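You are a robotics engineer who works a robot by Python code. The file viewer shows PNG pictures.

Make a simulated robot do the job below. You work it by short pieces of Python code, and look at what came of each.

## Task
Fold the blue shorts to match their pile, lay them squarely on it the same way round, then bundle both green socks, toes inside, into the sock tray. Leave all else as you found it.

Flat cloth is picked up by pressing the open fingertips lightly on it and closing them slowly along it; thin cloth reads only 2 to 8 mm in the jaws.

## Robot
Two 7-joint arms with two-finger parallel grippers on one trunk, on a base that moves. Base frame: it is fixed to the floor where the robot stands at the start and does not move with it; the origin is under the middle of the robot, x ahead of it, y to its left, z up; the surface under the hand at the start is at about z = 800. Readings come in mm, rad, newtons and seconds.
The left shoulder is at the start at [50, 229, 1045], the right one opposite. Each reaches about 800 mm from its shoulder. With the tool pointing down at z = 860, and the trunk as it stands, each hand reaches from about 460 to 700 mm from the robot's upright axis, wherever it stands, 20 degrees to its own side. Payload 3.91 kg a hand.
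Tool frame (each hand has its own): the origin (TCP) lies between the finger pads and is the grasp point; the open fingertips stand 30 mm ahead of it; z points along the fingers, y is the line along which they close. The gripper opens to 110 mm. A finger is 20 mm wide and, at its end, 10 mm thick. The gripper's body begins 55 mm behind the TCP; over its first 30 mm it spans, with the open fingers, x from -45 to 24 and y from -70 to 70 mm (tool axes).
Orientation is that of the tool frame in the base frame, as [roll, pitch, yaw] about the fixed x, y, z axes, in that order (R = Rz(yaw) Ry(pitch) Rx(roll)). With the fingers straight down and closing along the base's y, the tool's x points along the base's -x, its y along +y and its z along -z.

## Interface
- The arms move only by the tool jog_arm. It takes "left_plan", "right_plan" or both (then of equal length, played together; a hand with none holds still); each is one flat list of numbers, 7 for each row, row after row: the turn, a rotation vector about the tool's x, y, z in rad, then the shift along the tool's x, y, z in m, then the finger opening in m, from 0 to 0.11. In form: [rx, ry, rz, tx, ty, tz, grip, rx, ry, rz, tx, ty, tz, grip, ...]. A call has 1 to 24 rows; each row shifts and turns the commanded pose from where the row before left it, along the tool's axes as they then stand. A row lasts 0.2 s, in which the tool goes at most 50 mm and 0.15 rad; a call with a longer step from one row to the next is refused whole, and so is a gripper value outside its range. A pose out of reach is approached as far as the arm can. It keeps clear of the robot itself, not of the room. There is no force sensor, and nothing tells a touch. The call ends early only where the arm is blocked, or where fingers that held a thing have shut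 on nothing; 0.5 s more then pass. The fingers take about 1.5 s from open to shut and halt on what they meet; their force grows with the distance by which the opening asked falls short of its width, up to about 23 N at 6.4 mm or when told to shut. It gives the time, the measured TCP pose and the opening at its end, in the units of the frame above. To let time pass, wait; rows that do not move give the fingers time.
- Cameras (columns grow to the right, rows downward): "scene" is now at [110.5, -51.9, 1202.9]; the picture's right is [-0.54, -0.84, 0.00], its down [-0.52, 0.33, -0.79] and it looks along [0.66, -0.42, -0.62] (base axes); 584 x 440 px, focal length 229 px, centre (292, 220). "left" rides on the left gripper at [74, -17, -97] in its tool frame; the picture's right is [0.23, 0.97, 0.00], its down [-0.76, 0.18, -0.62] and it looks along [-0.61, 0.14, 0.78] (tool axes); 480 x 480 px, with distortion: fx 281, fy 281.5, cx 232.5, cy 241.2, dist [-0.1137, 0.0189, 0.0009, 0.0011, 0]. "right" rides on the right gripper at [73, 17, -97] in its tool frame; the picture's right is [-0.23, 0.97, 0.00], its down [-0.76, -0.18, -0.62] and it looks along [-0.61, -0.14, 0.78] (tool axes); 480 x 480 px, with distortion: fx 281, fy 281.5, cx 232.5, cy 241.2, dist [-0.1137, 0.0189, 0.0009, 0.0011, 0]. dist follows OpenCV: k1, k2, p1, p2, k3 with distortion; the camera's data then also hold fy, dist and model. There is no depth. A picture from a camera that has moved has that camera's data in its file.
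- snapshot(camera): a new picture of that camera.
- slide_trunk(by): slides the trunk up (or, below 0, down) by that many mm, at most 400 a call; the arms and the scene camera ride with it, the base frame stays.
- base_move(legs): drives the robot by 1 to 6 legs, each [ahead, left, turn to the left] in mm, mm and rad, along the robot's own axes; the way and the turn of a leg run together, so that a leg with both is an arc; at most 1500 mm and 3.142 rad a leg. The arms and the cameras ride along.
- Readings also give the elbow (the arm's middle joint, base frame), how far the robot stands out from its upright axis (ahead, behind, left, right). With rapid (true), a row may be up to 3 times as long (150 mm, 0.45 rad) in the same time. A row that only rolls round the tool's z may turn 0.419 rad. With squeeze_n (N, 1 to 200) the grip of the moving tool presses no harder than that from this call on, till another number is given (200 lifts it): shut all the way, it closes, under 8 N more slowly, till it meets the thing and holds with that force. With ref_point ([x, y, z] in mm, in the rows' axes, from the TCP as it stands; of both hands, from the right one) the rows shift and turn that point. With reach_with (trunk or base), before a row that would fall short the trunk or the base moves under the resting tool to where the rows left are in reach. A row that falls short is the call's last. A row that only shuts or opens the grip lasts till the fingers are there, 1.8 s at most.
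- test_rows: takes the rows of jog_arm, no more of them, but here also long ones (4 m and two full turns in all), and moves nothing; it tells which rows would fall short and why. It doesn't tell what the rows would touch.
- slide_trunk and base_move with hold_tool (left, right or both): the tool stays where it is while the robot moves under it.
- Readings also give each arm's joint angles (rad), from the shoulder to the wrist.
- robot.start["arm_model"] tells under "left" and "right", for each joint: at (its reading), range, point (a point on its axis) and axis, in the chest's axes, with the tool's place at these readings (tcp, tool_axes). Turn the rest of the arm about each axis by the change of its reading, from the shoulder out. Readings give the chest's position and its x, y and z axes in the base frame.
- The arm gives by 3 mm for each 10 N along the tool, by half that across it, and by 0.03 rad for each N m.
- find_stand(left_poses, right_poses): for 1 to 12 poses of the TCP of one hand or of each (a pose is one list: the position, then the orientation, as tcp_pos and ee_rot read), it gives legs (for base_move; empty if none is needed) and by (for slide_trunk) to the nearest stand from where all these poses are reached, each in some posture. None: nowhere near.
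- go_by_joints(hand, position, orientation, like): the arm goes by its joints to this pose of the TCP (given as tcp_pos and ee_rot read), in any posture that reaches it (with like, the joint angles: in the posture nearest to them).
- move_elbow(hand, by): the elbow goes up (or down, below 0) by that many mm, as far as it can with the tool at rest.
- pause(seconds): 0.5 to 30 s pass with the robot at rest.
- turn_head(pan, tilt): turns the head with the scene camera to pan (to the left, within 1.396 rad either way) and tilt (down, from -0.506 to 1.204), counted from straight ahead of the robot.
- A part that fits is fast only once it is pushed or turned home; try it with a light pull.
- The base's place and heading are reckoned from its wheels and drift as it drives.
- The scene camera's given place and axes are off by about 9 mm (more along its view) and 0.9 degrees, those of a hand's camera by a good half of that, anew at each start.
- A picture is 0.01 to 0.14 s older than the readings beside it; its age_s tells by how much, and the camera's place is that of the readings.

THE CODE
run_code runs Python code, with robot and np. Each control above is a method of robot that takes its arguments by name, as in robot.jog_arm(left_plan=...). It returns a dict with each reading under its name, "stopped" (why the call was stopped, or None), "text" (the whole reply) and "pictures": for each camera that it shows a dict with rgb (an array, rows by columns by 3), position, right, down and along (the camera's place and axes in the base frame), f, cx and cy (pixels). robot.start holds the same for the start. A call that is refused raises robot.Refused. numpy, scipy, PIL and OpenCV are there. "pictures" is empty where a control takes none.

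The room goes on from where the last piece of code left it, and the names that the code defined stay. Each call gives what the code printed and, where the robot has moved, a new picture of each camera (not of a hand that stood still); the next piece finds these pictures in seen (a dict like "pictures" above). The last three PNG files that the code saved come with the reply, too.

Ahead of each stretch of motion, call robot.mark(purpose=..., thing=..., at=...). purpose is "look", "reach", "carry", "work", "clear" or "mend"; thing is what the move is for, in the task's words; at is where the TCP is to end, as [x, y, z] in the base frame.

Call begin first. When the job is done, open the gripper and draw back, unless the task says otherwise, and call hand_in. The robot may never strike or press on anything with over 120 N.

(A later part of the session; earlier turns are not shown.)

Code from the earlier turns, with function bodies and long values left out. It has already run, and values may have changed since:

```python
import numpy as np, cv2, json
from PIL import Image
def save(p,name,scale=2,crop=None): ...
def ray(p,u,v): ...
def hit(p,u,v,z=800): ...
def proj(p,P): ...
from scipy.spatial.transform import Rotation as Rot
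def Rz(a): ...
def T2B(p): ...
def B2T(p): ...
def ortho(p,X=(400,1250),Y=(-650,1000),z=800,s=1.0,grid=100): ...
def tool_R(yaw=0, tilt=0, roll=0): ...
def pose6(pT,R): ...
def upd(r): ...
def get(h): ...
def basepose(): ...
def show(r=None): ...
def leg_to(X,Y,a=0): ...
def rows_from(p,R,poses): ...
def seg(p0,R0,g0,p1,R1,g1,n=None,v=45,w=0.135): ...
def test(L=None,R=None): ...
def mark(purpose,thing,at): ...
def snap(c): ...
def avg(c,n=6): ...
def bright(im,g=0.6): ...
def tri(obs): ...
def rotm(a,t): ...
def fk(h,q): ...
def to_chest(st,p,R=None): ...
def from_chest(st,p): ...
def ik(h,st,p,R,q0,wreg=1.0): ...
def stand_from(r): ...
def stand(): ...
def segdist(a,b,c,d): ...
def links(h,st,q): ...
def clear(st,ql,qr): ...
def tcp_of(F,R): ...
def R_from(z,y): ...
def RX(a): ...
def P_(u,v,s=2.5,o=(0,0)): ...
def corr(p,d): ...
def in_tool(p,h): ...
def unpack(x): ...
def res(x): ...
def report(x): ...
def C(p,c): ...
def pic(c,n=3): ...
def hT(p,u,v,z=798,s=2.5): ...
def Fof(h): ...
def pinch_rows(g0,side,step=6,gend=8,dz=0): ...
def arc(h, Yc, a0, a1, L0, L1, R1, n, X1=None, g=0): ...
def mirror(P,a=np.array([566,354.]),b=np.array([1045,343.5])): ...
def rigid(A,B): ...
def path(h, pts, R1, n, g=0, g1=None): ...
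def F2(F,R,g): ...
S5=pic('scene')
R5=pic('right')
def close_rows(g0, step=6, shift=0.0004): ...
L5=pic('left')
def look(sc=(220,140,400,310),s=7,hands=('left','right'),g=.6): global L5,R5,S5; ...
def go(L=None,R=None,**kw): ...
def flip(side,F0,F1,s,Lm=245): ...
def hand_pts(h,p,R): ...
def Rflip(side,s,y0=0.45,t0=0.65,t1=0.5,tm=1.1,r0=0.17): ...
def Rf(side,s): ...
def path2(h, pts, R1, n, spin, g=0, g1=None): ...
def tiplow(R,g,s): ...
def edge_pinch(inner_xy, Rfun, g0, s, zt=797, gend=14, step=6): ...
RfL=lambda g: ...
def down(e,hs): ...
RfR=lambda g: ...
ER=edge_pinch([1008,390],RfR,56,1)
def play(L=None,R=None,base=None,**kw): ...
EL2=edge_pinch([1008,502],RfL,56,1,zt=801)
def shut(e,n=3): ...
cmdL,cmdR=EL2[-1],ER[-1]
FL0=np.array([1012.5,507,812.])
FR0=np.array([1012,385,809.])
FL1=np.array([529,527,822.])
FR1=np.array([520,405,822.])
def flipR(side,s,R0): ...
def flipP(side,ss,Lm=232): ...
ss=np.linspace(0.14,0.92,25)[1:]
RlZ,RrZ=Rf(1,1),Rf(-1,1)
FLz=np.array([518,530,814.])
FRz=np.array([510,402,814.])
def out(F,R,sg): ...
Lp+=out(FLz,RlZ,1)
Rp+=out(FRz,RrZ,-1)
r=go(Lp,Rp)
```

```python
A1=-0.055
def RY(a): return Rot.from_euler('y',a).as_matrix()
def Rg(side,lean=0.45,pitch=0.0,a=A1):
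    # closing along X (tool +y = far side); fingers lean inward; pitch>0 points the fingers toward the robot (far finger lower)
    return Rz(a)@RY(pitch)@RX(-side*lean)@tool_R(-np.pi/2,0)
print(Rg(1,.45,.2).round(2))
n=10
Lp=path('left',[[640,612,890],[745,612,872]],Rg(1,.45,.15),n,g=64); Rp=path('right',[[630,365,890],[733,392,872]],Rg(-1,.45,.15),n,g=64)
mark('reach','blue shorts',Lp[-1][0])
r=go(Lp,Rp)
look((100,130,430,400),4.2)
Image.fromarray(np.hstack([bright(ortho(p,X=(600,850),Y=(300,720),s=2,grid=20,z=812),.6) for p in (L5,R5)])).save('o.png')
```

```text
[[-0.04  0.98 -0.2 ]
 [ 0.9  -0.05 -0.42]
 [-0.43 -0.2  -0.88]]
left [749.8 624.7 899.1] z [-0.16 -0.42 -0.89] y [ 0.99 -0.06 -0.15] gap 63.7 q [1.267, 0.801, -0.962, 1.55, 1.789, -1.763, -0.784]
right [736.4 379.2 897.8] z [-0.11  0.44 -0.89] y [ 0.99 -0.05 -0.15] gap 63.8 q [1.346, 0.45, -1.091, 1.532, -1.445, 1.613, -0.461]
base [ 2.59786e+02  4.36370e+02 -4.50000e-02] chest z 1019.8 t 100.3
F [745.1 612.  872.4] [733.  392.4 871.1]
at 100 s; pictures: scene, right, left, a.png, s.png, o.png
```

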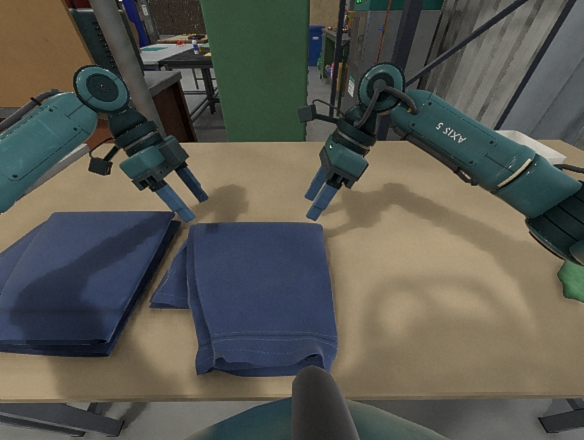

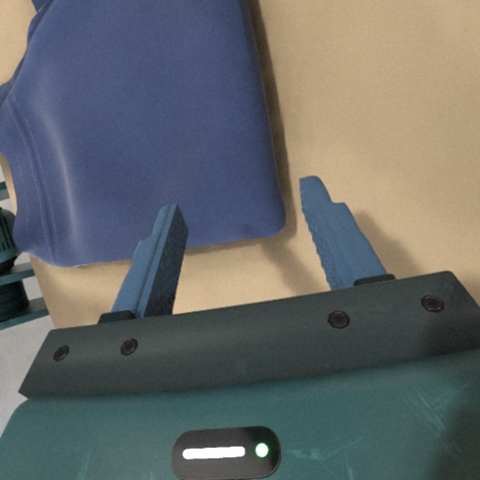

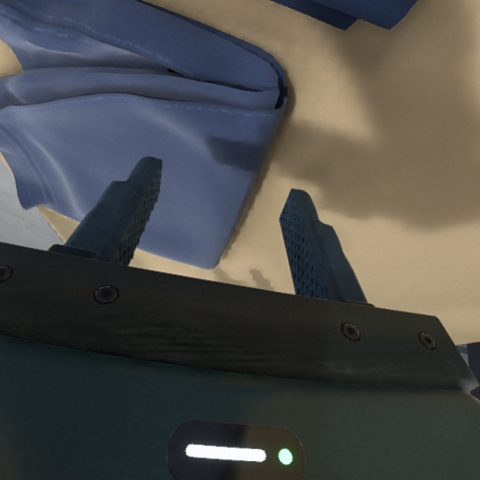

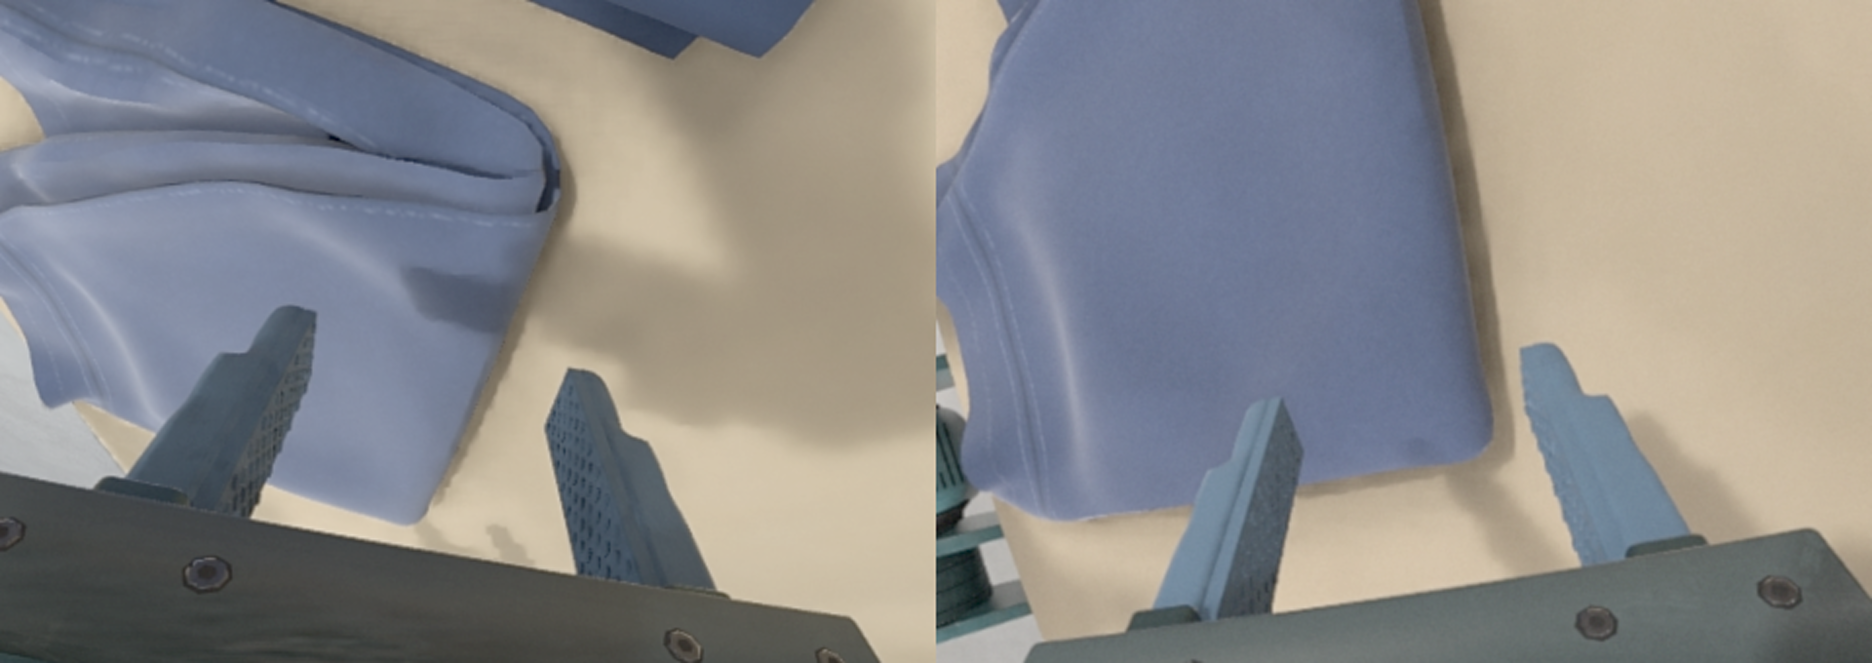

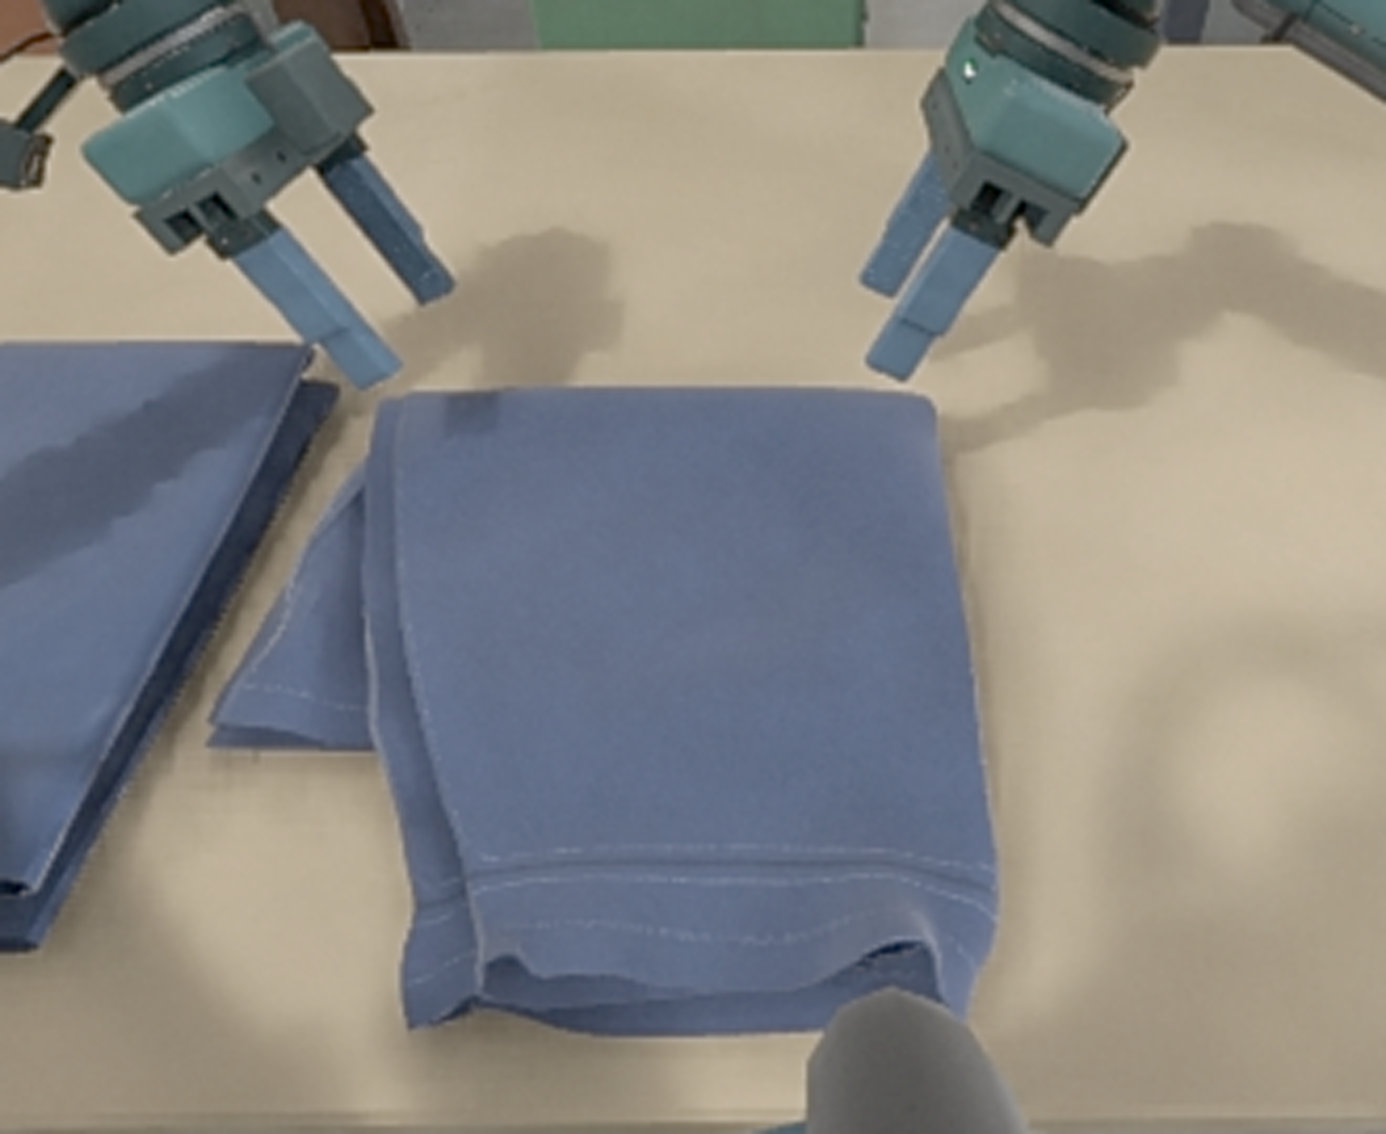

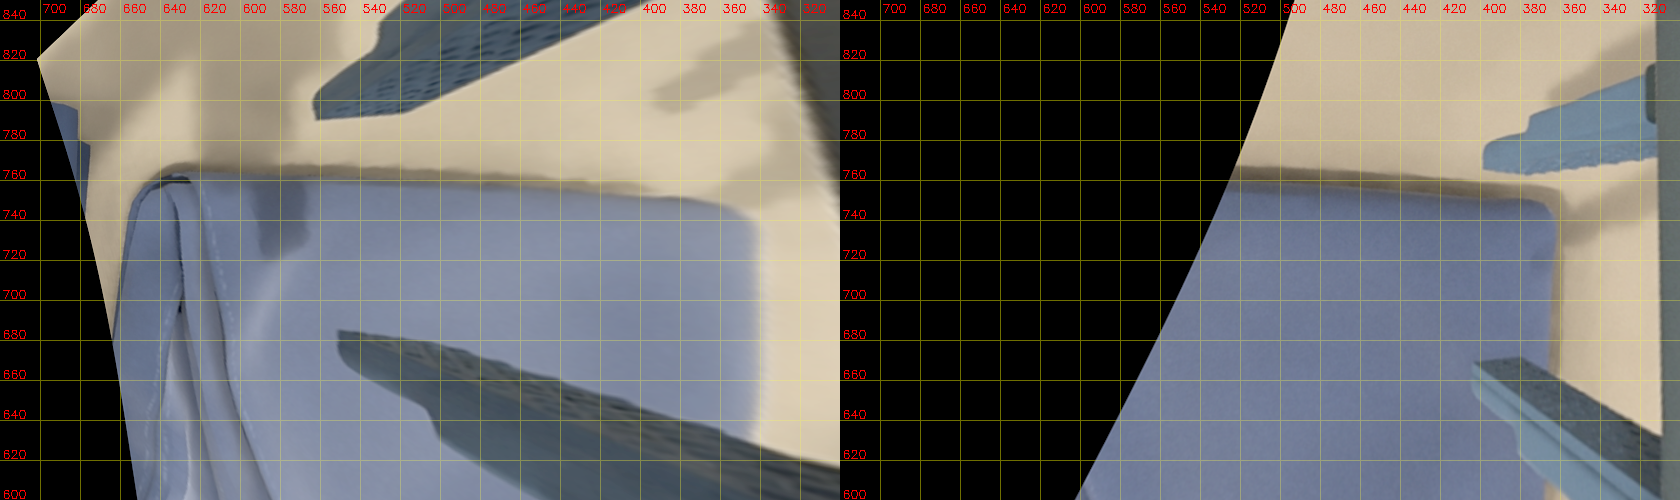

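```python
def RgP(side): return lambda g: Rg(side,0.45,min(0.32,11/(g+9))/np.cos(.0))
EL=edge_pinch([727,600],RgP(1),50,1,zt=798,gend=20); ER=edge_pinch([717,398],RgP(-1),50,1,zt=797.5,gend=20)
for a,b in zip(EL,ER):
    A=hand_pts('left',*a[:2]);B=hand_pts('right',*b[:2]); print(a[2],(a[0]+30*a[1][:,2]).round(1),(b[0]+30*b[1][:,2]).round(1),round(np.linalg.norm(A[:,None]-B[None],axis=2).min()),round(A[:,2].min()),round(B[:,2].min()))
Lp=seg(*get('left'),64,*down(EL[0],[22])[0],2)+down(EL[0],[10,4,0]); Rp=seg(*get('right'),64,*down(ER[0],[22])[0],2)+down(ER[0],[10,4,0])
Lp=[(p,R,50) for p,R,g in Lp]; Rp=[(p,R,50) for p,R,g in Rp]
print(test(Lp+EL[1:],Rp+ER[1:]))
mark('reach','blue shorts',EL[0][0])
r=go(Lp,Rp); dl=get('left')[0]-EL[0][0]; dr=get('right')[0]-ER[0][0]; print(dl,dr)
look((140,170,380,280),6)
```

```text
50.0 [751.5 598.6 807.8] [741.5 396.6 807.3] 167 860 850
44.0 [748.5 598.8 807.8] [738.5 396.8 807.3] 167 858 849
38.0 [745.5 599.  807.9] [735.5 397.  807.4] 167 856 847
32.0 [742.4 599.2 807.9] [732.4 397.2 807.4] 168 853 844
26.0 [739.3 599.3 808. ] [729.3 397.3 807.5] 168 849 840
20.0 [736.5 599.5 807.2] [726.5 397.5 806.7] 168 848 839
every row is in reach
left [756.8 610.8 838.2] z [-0.19 -0.43 -0.89] y [ 0.98 -0.05 -0.18] gap 49.3 q [1.166, 0.757, -1.0, 1.503, 1.723, -1.679, -0.834]
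right [745.  383.6 834.7] z [-0.14  0.45 -0.89] y [ 0.98 -0.05 -0.18] gap 49.8 q [1.248, 0.431, -1.143, 1.47, -1.504, 1.532, -0.543]
base [ 2.59786e+02  4.36370e+02 -4.50000e-02] chest z 1020.0 t 101.5
F [751.3 598.  811.6] [741.  397.  808.1]
[-0.39727851 -0.629994    3.90462768] [-0.76901857  0.29523457  0.90462768]
at 102 s; pictures: scene, right, left, a.png, s.png
```

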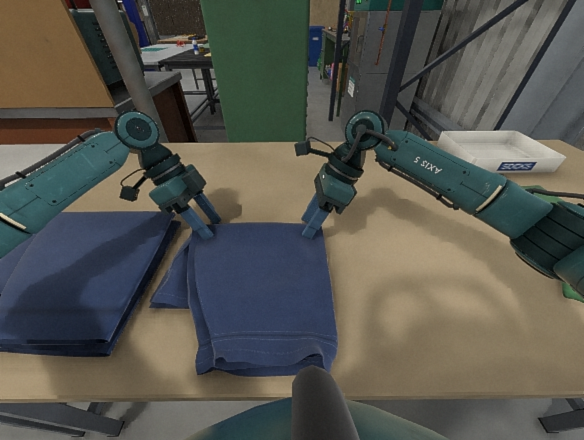

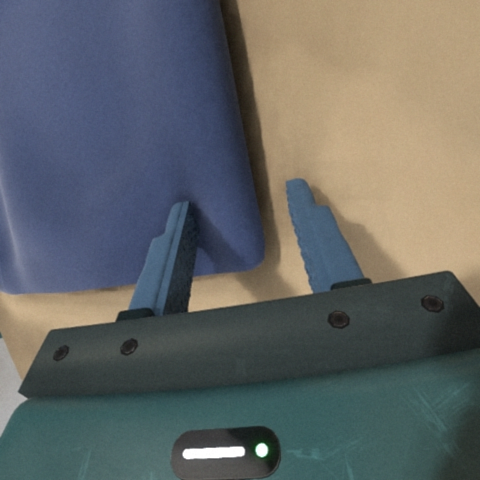

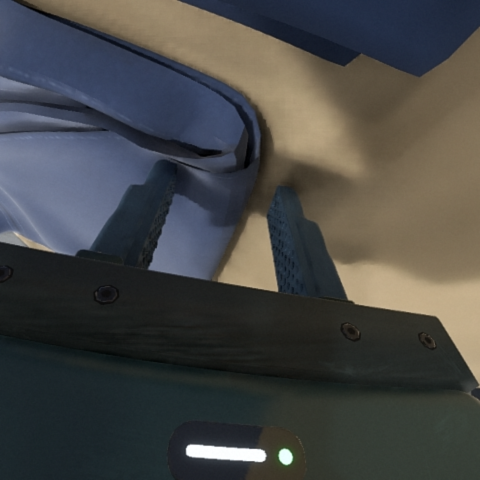

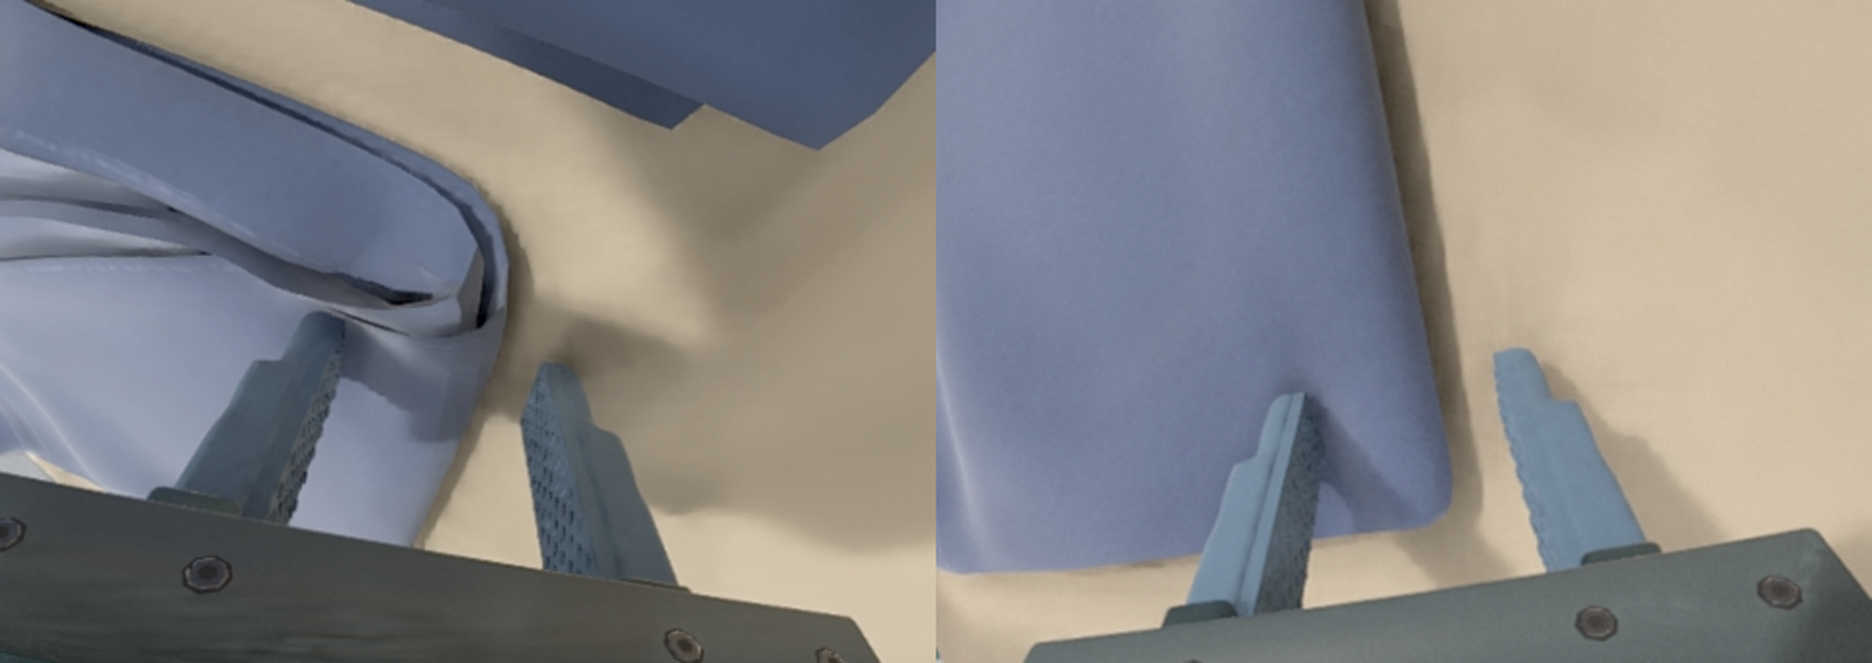

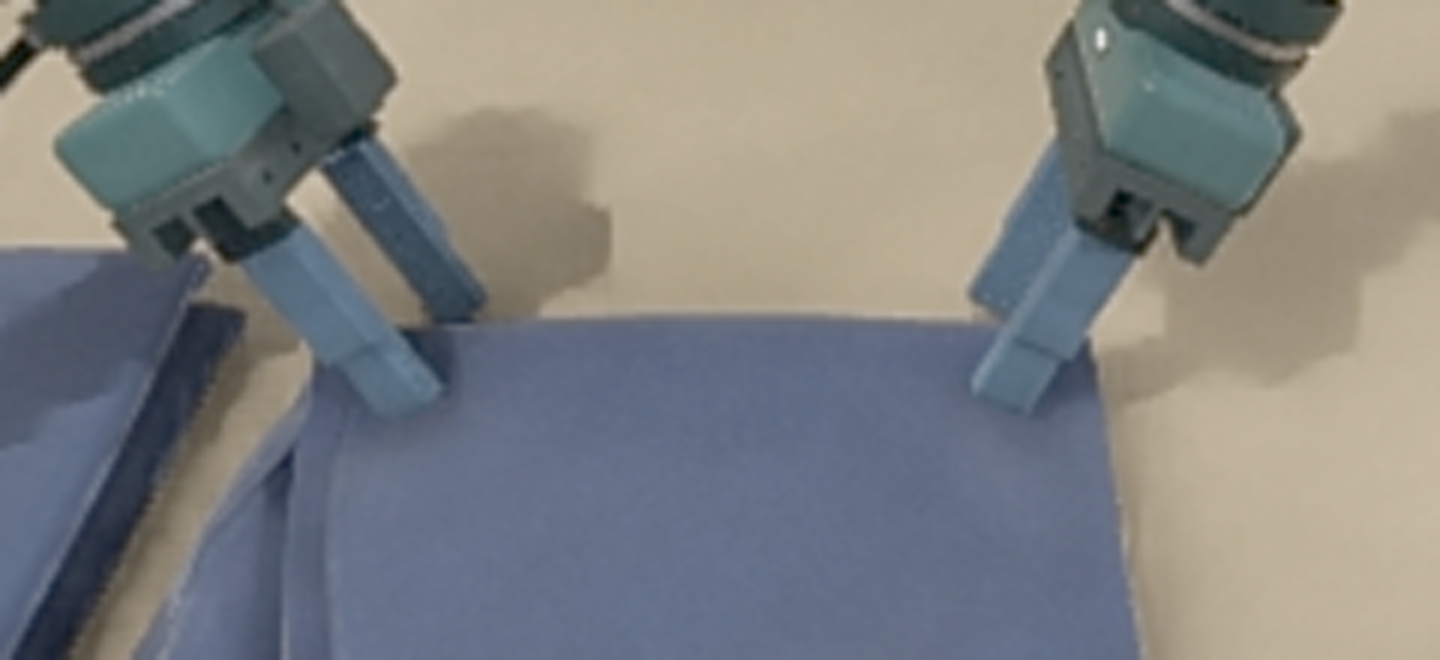

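```python
EL2=edge_pinch([727,600],RgP(1),50,1,zt=799.5,gend=20); ER2=edge_pinch([717,398],RgP(-1),50,1,zt=796.5,gend=20)
def fin(e,R): return [(e[0]-3*np.array([1,0,0]),e[1],0)]*3
mark('work','blue shorts',EL2[-1][0])
Lp=EL2[1:]+fin(EL2[-1],0); Rp=ER2[1:]+fin(ER2[-1],0)
r=play(Lp,Rp,base={'left':EL[0],'right':ER[0]}); show(r); cmdL,cmdR=Lp[-1],Rp[-1]
print(get('left')[0]-cmdL[0],get('right')[0]-cmdR[0],Fof('left'),Fof('right'))
look((140,170,380,390),5)
```

```text
left [743.6 611.1 839. ] z [-0.3  -0.43 -0.85] y [ 0.95 -0.06 -0.31] gap 10.2 q [1.169, 0.733, -1.002, 1.45, 1.798, -1.768, -0.792]
right [731.7 384.2 834.8] z [-0.26  0.45 -0.85] y [ 0.95 -0.05 -0.31] gap 9.9 q [1.241, 0.41, -1.136, 1.415, -1.41, 1.604, -0.518]
base [ 2.59786e+02  4.36370e+02 -4.50000e-02] chest z 1020.0 t 103.8
[ 0.92313924 -0.9387991   4.68619359] [0.47443755 0.17102878 3.48619359] [734.45963763 598.33710281 813.43700365] [724.02845456 397.73081289 809.17808486]
at 104 s; pictures: scene, right, left, a.png, s.png
```

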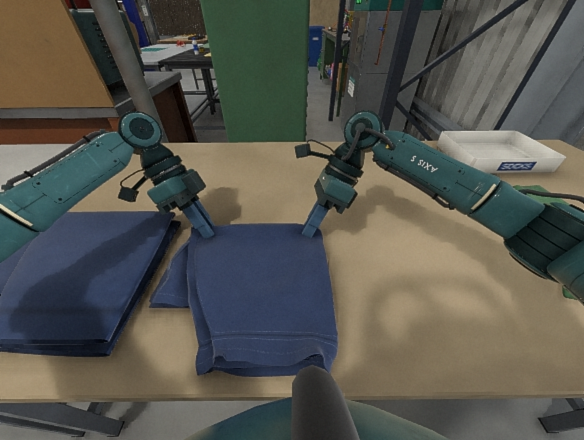

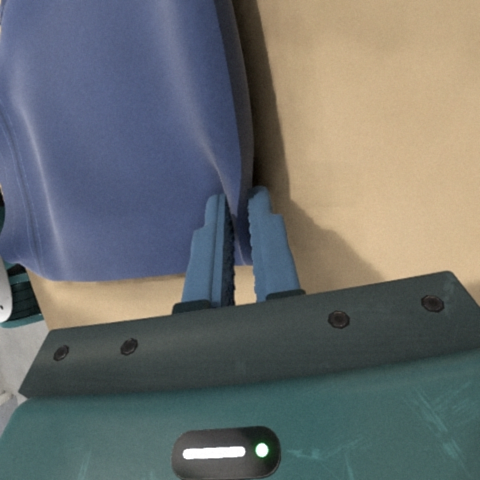

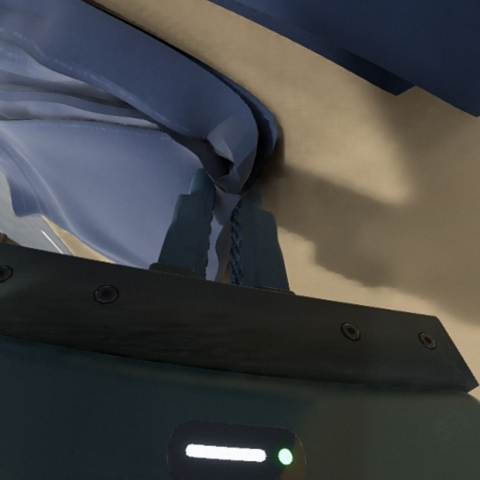

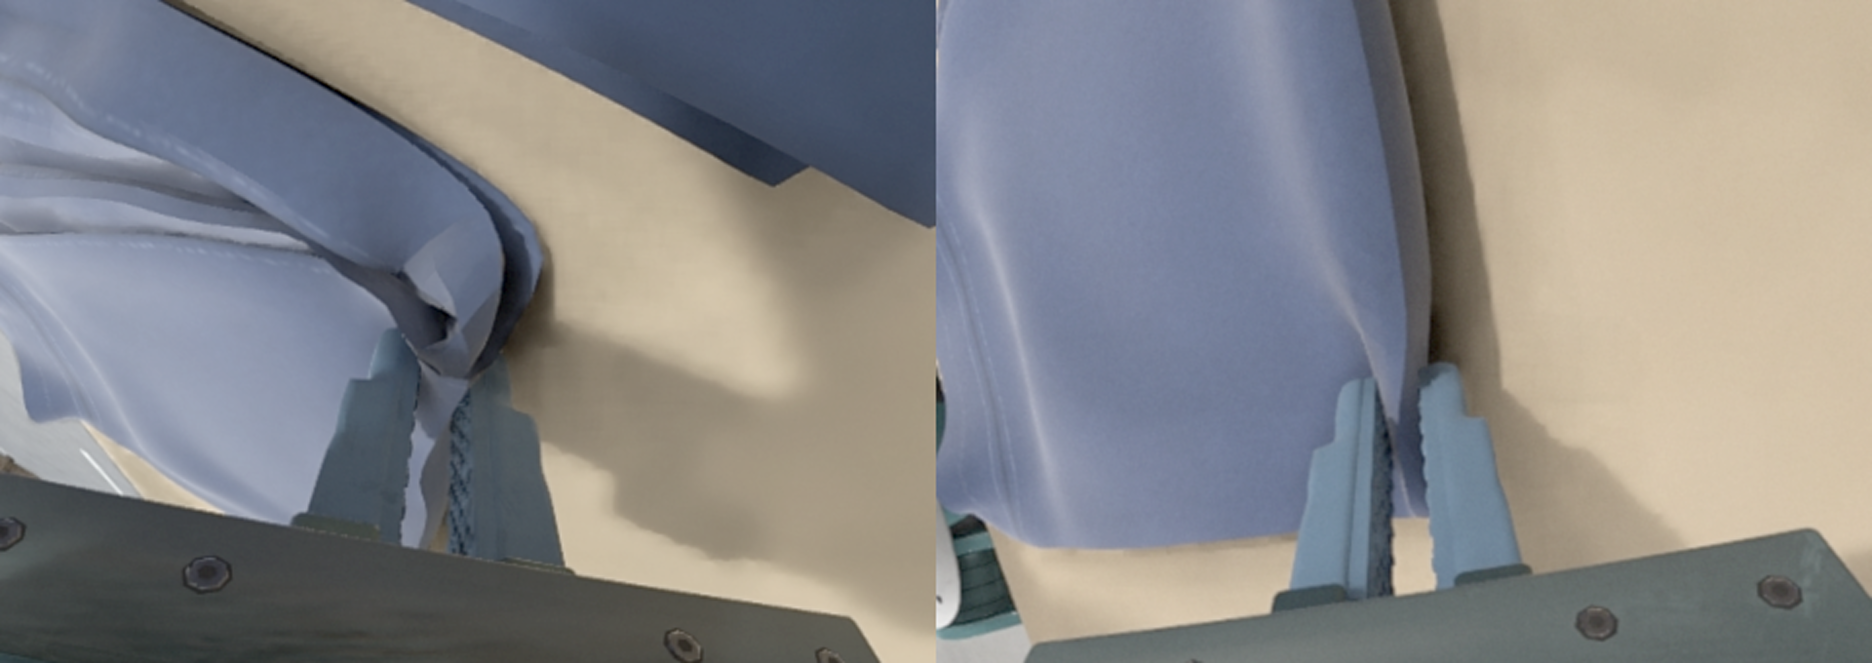

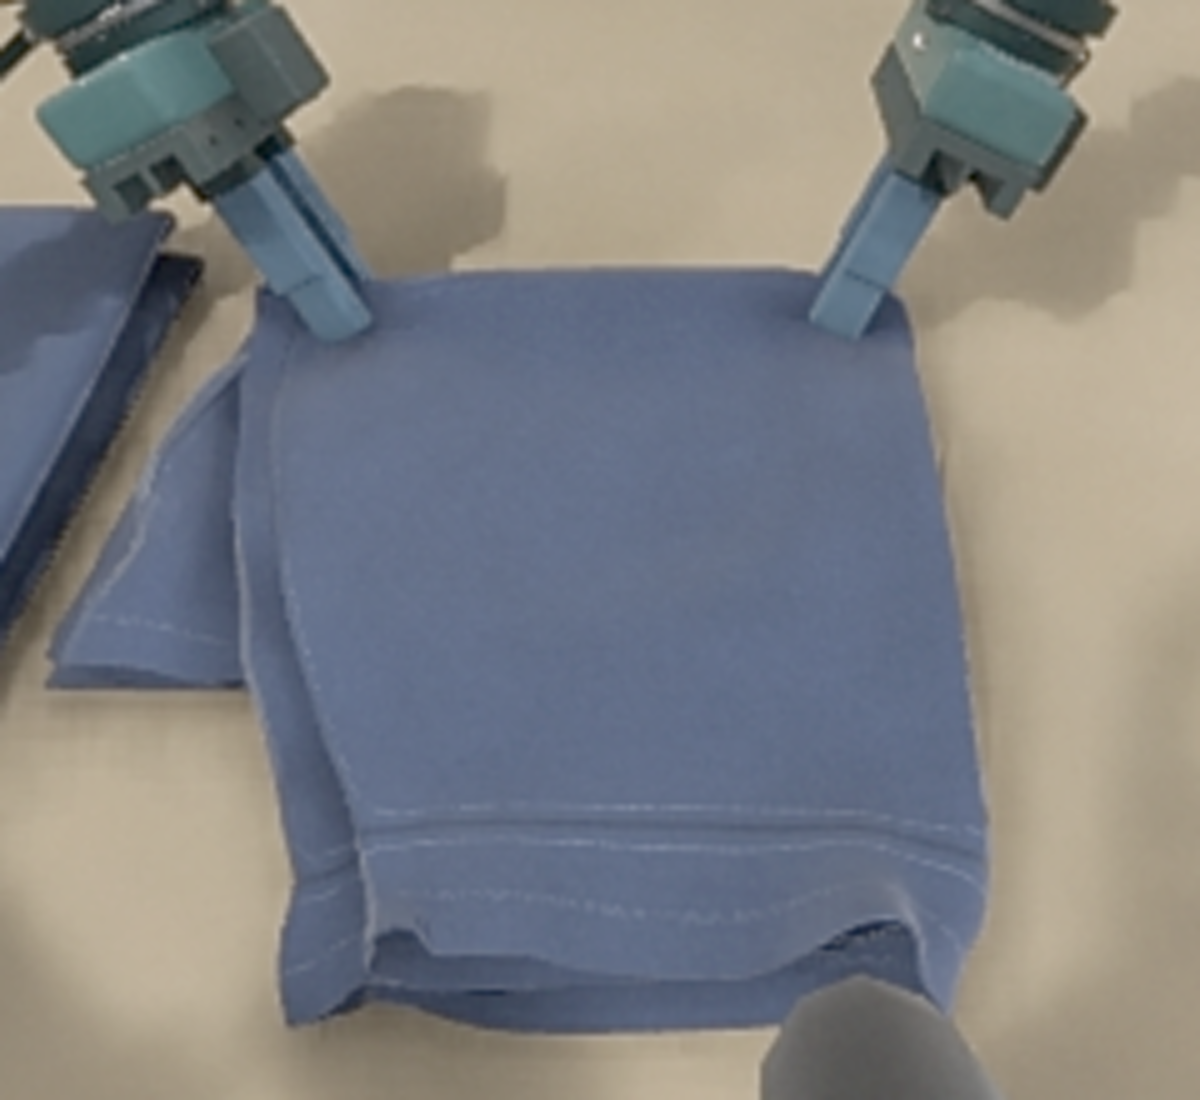

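```python
Spk=S5
def sT(p,u,v,z,s,o): return B2T(hit(p,*P_(u,v,s,o),z)).round(1)
print('pkg',[sT(S5,u,v,z,5,(140,170)) for u,v,z in[(908,310,815),(985,830,812),(948,1010,806),(287,1025,804),(560,1030,802),(48,686,802),(255,300,812)]])
print('pile far R',sT(S5,172,213,822,5,(140,170)),sT(S5,203,260,803,5,(140,170)))
Image.fromarray(bright(ortho(S5,X=(440,860),Y=(330,1050),s=2,grid=20,z=820),.6)).save('o.png')
FLg,FRg=Fof('left'),Fof('right')
for X,lean in [(600,.45),(560,.45),(520,.45),(520,.7),(490,.7)]:
    Lt=[F2([X+10,600,1095],Rg(1,lean,0),0)]; Rt=[F2([X,399,1093],Rg(-1,lean,0),0)]
    print(X,lean,test(Lt,Rt))
```

```text
pkg [array([719.1, 366.5, 815. ]), array([515.5, 372.7, 812. ]), array([474. , 389.4, 806. ]), array([479.1, 560.8, 804. ]), array([475.2, 490.2, 802. ]), array([577.4, 662.9, 802. ]), array([742.4, 640.1, 812. ])]
pile far R [789.8 686.9 822. ] [778.9 676.2 803. ]
600 0.45 every row is in reach
560 0.45 every row is in reach
520 0.45 every row is in reach
520 0.7 every row is in reach
490 0.7 every row is in reach
at 104 s; pictures: scene, o.png
```

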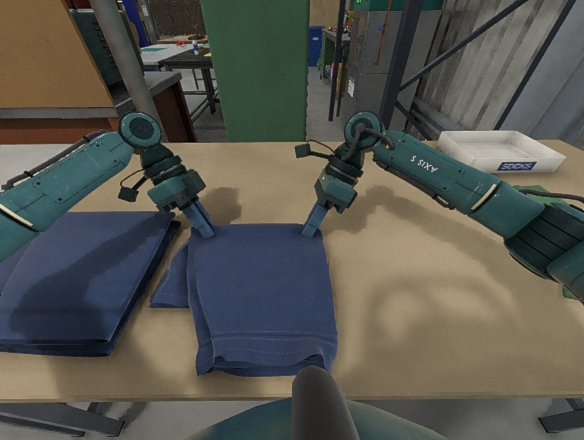

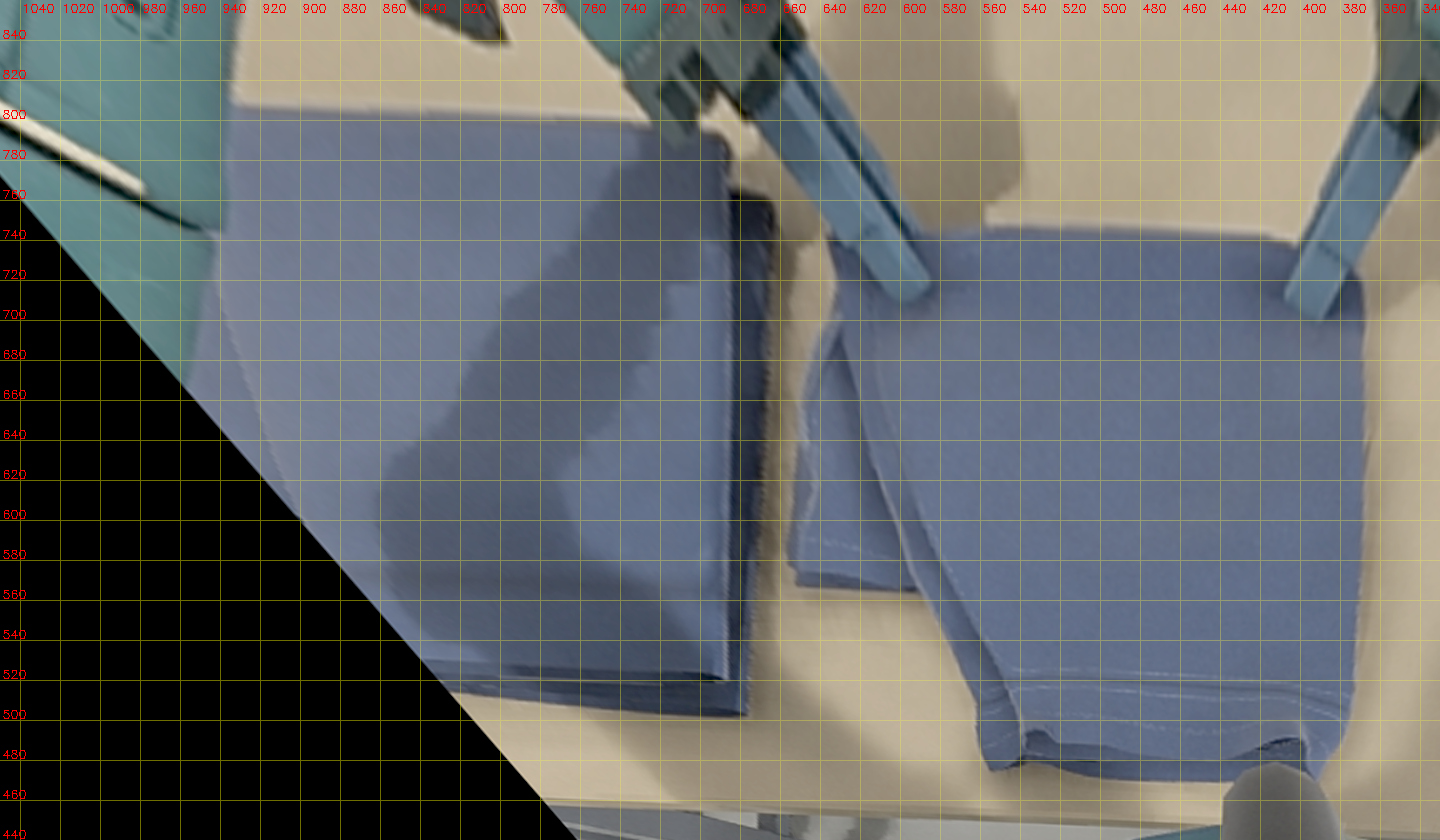

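```python
n=16
Lp=path('left',[[715,599,880],[620,602,1010],[530,606,1096]],Rg(1,.5,0),n); Rp=path('right',[[705,398,877],[610,401,1007],[520,405,1093]],Rg(-1,.5,0),n)
print(test(Lp,Rp))
mark('carry','blue shorts',tcp_of([779,921,836],Rg(1,.45,.35)))
r=play(Lp,Rp,base={'left':cmdL,'right':cmdR}); show(r); print(Fof('left'),Fof('right'))
look((60,0,520,440),2.8)
```

```text
every row is in reach
left [ 530.3  619.1 1122.2] z [-0.03 -0.48 -0.88] y [ 1.   -0.05 -0.  ] gap 8.5 q [1.723, 0.969, -0.646, 2.063, 2.395, -1.883, -0.066]
right [ 517.2  390.9 1118. ] z [ 0.03  0.47 -0.88] y [ 1.   -0.05  0.01] gap 8.2 q [1.822, 0.475, -0.798, 2.049, -1.014, 1.709, 0.281]
base [ 2.59786e+02  4.36370e+02 -4.50000e-02] chest z 1019.3 t 107.4
[ 529.52623823  604.87658447 1095.81529153] [ 518.13059188  405.14471333 1091.6015124 ]
at 113 s; pictures: scene, right, left, a.png, s.png
```

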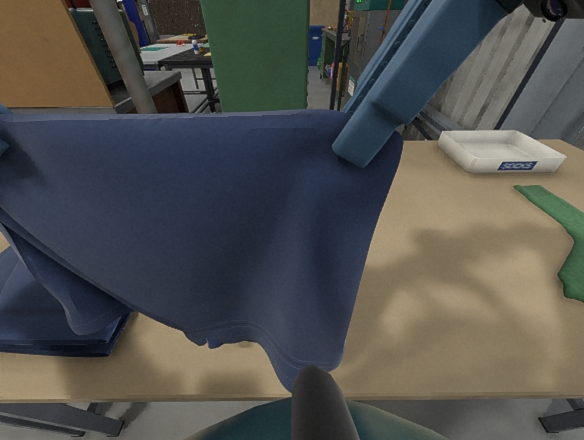

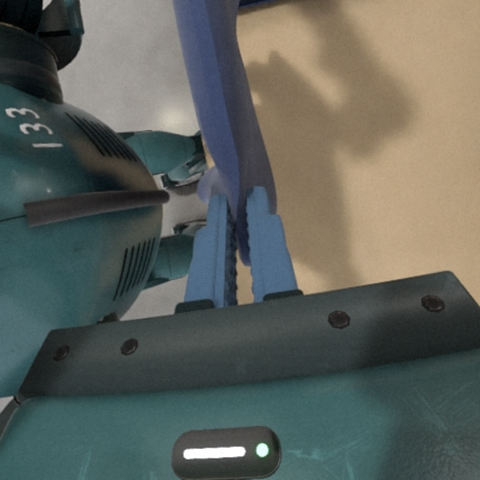

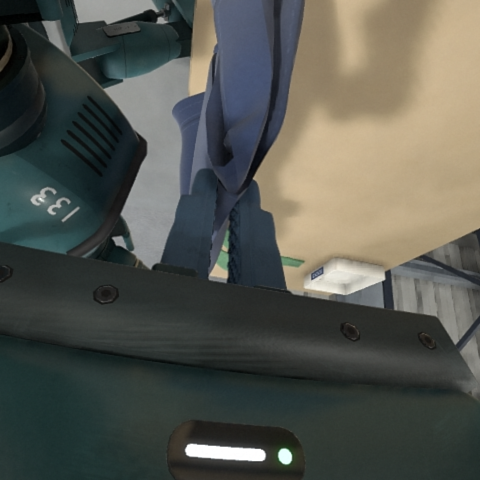

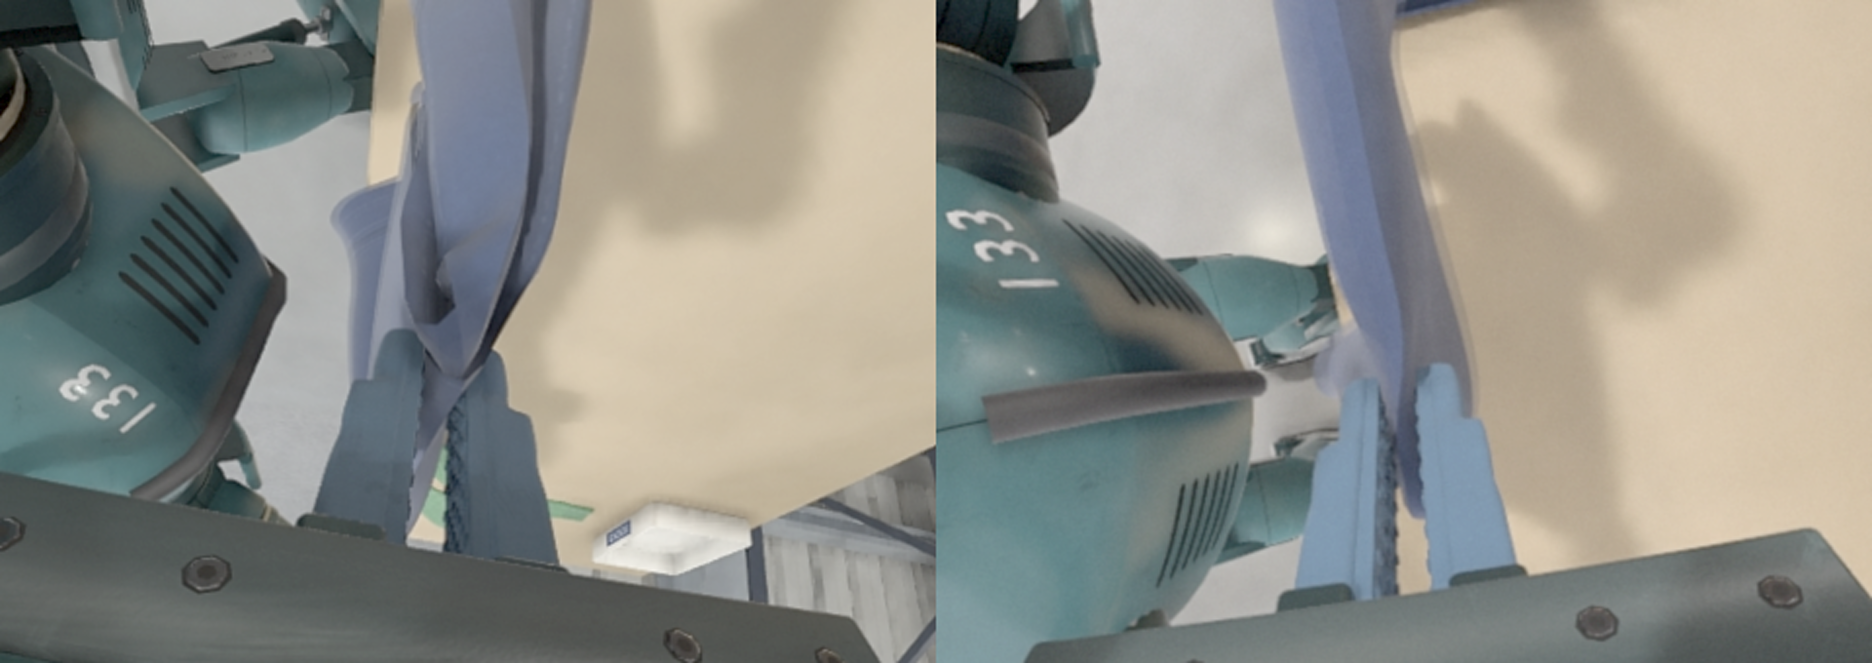

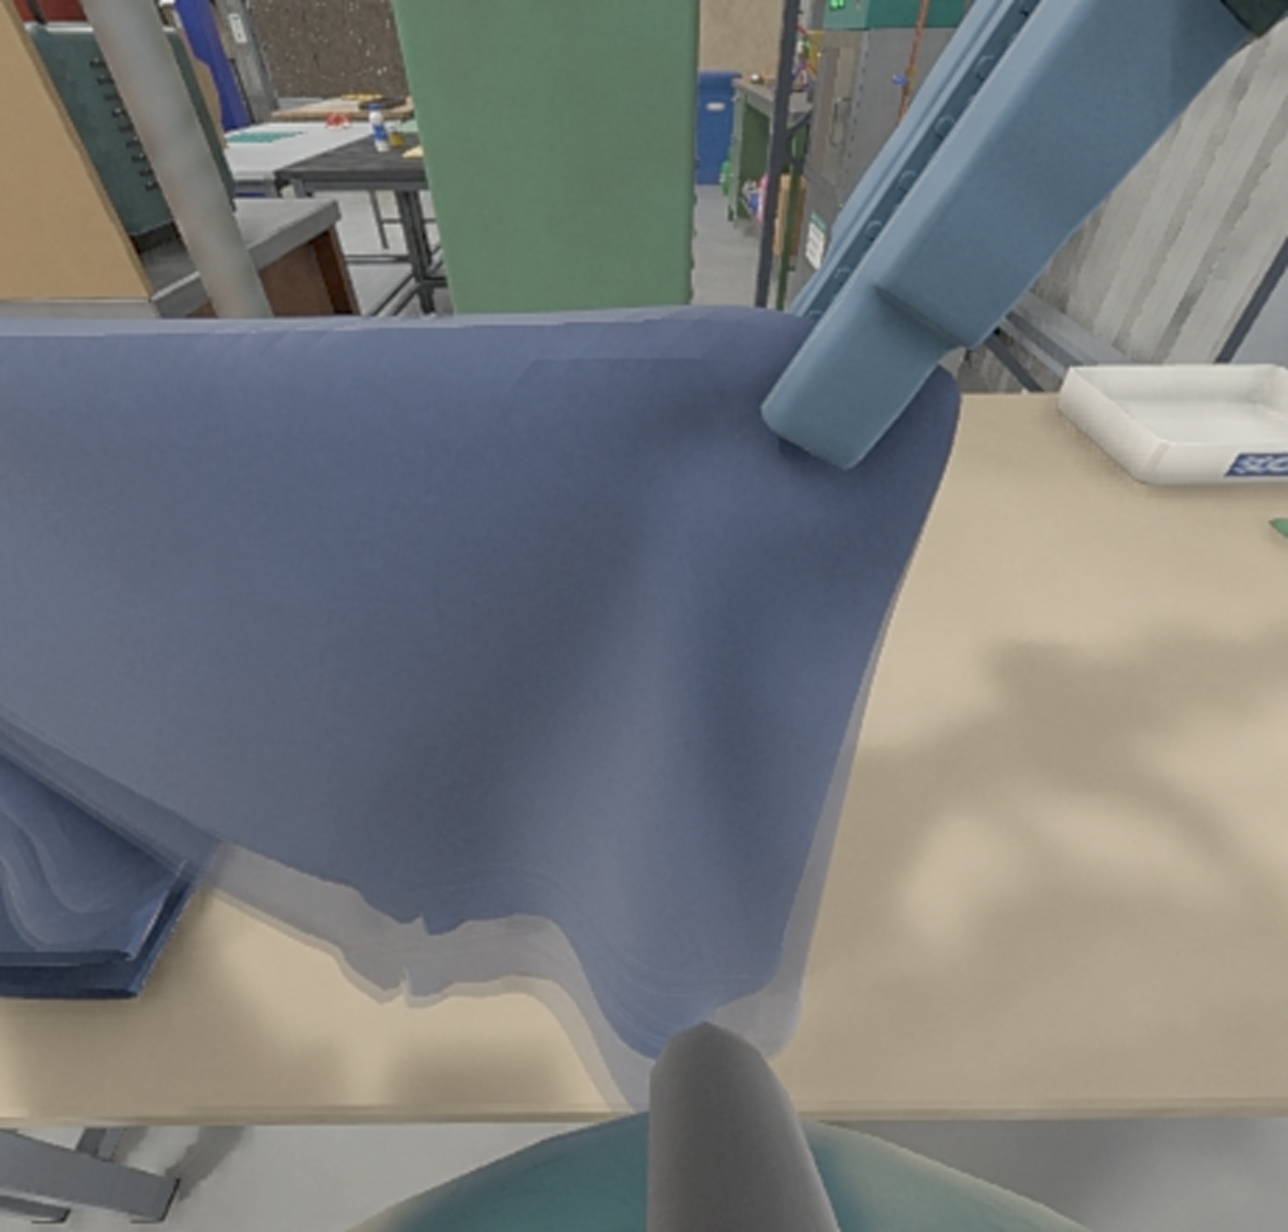

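```python
lg=leg_to(266,753,-0.035); print(lg)
r=upd(robot.base_move(legs=[lg])); show(r); print(Fof('left'),Fof('right'))
S5=pic('scene',1); R5=pic('right',1); L5=pic('left',1)
save(bright(S5['rgb'],.6),'s.png',2.5)
Image.fromarray(np.hstack([bright(ortho(p,X=(440,860),Y=(640,1050),s=1.5,grid=20,z=820),.6) for p in (S5,L5,R5)])).save('o.png')
```

```text
[-6.452613868190922, 316.62689304101144, 0.009999999999999981]
left [ 539.3  940.8 1122. ] z [-0.03 -0.48 -0.88] y [ 1.   -0.05 -0.  ] gap 8.5 q [1.721, 0.969, -0.646, 2.061, 2.395, -1.881, -0.07]
right [ 526.5  712.4 1118.3] z [ 0.03  0.47 -0.88] y [ 1.   -0.05  0.  ] gap 8.2 q [1.82, 0.475, -0.798, 2.046, -1.014, 1.709, 0.278]
base [ 2.70695e+02  7.58687e+02 -3.90000e-02] chest z 1019.3 t 116.4
[ 538.47572695  926.52057069 1095.61561548] [ 527.36739603  726.59011761 1091.90121712]
at 117 s; pictures: scene, right, left, s.png, o.png
```

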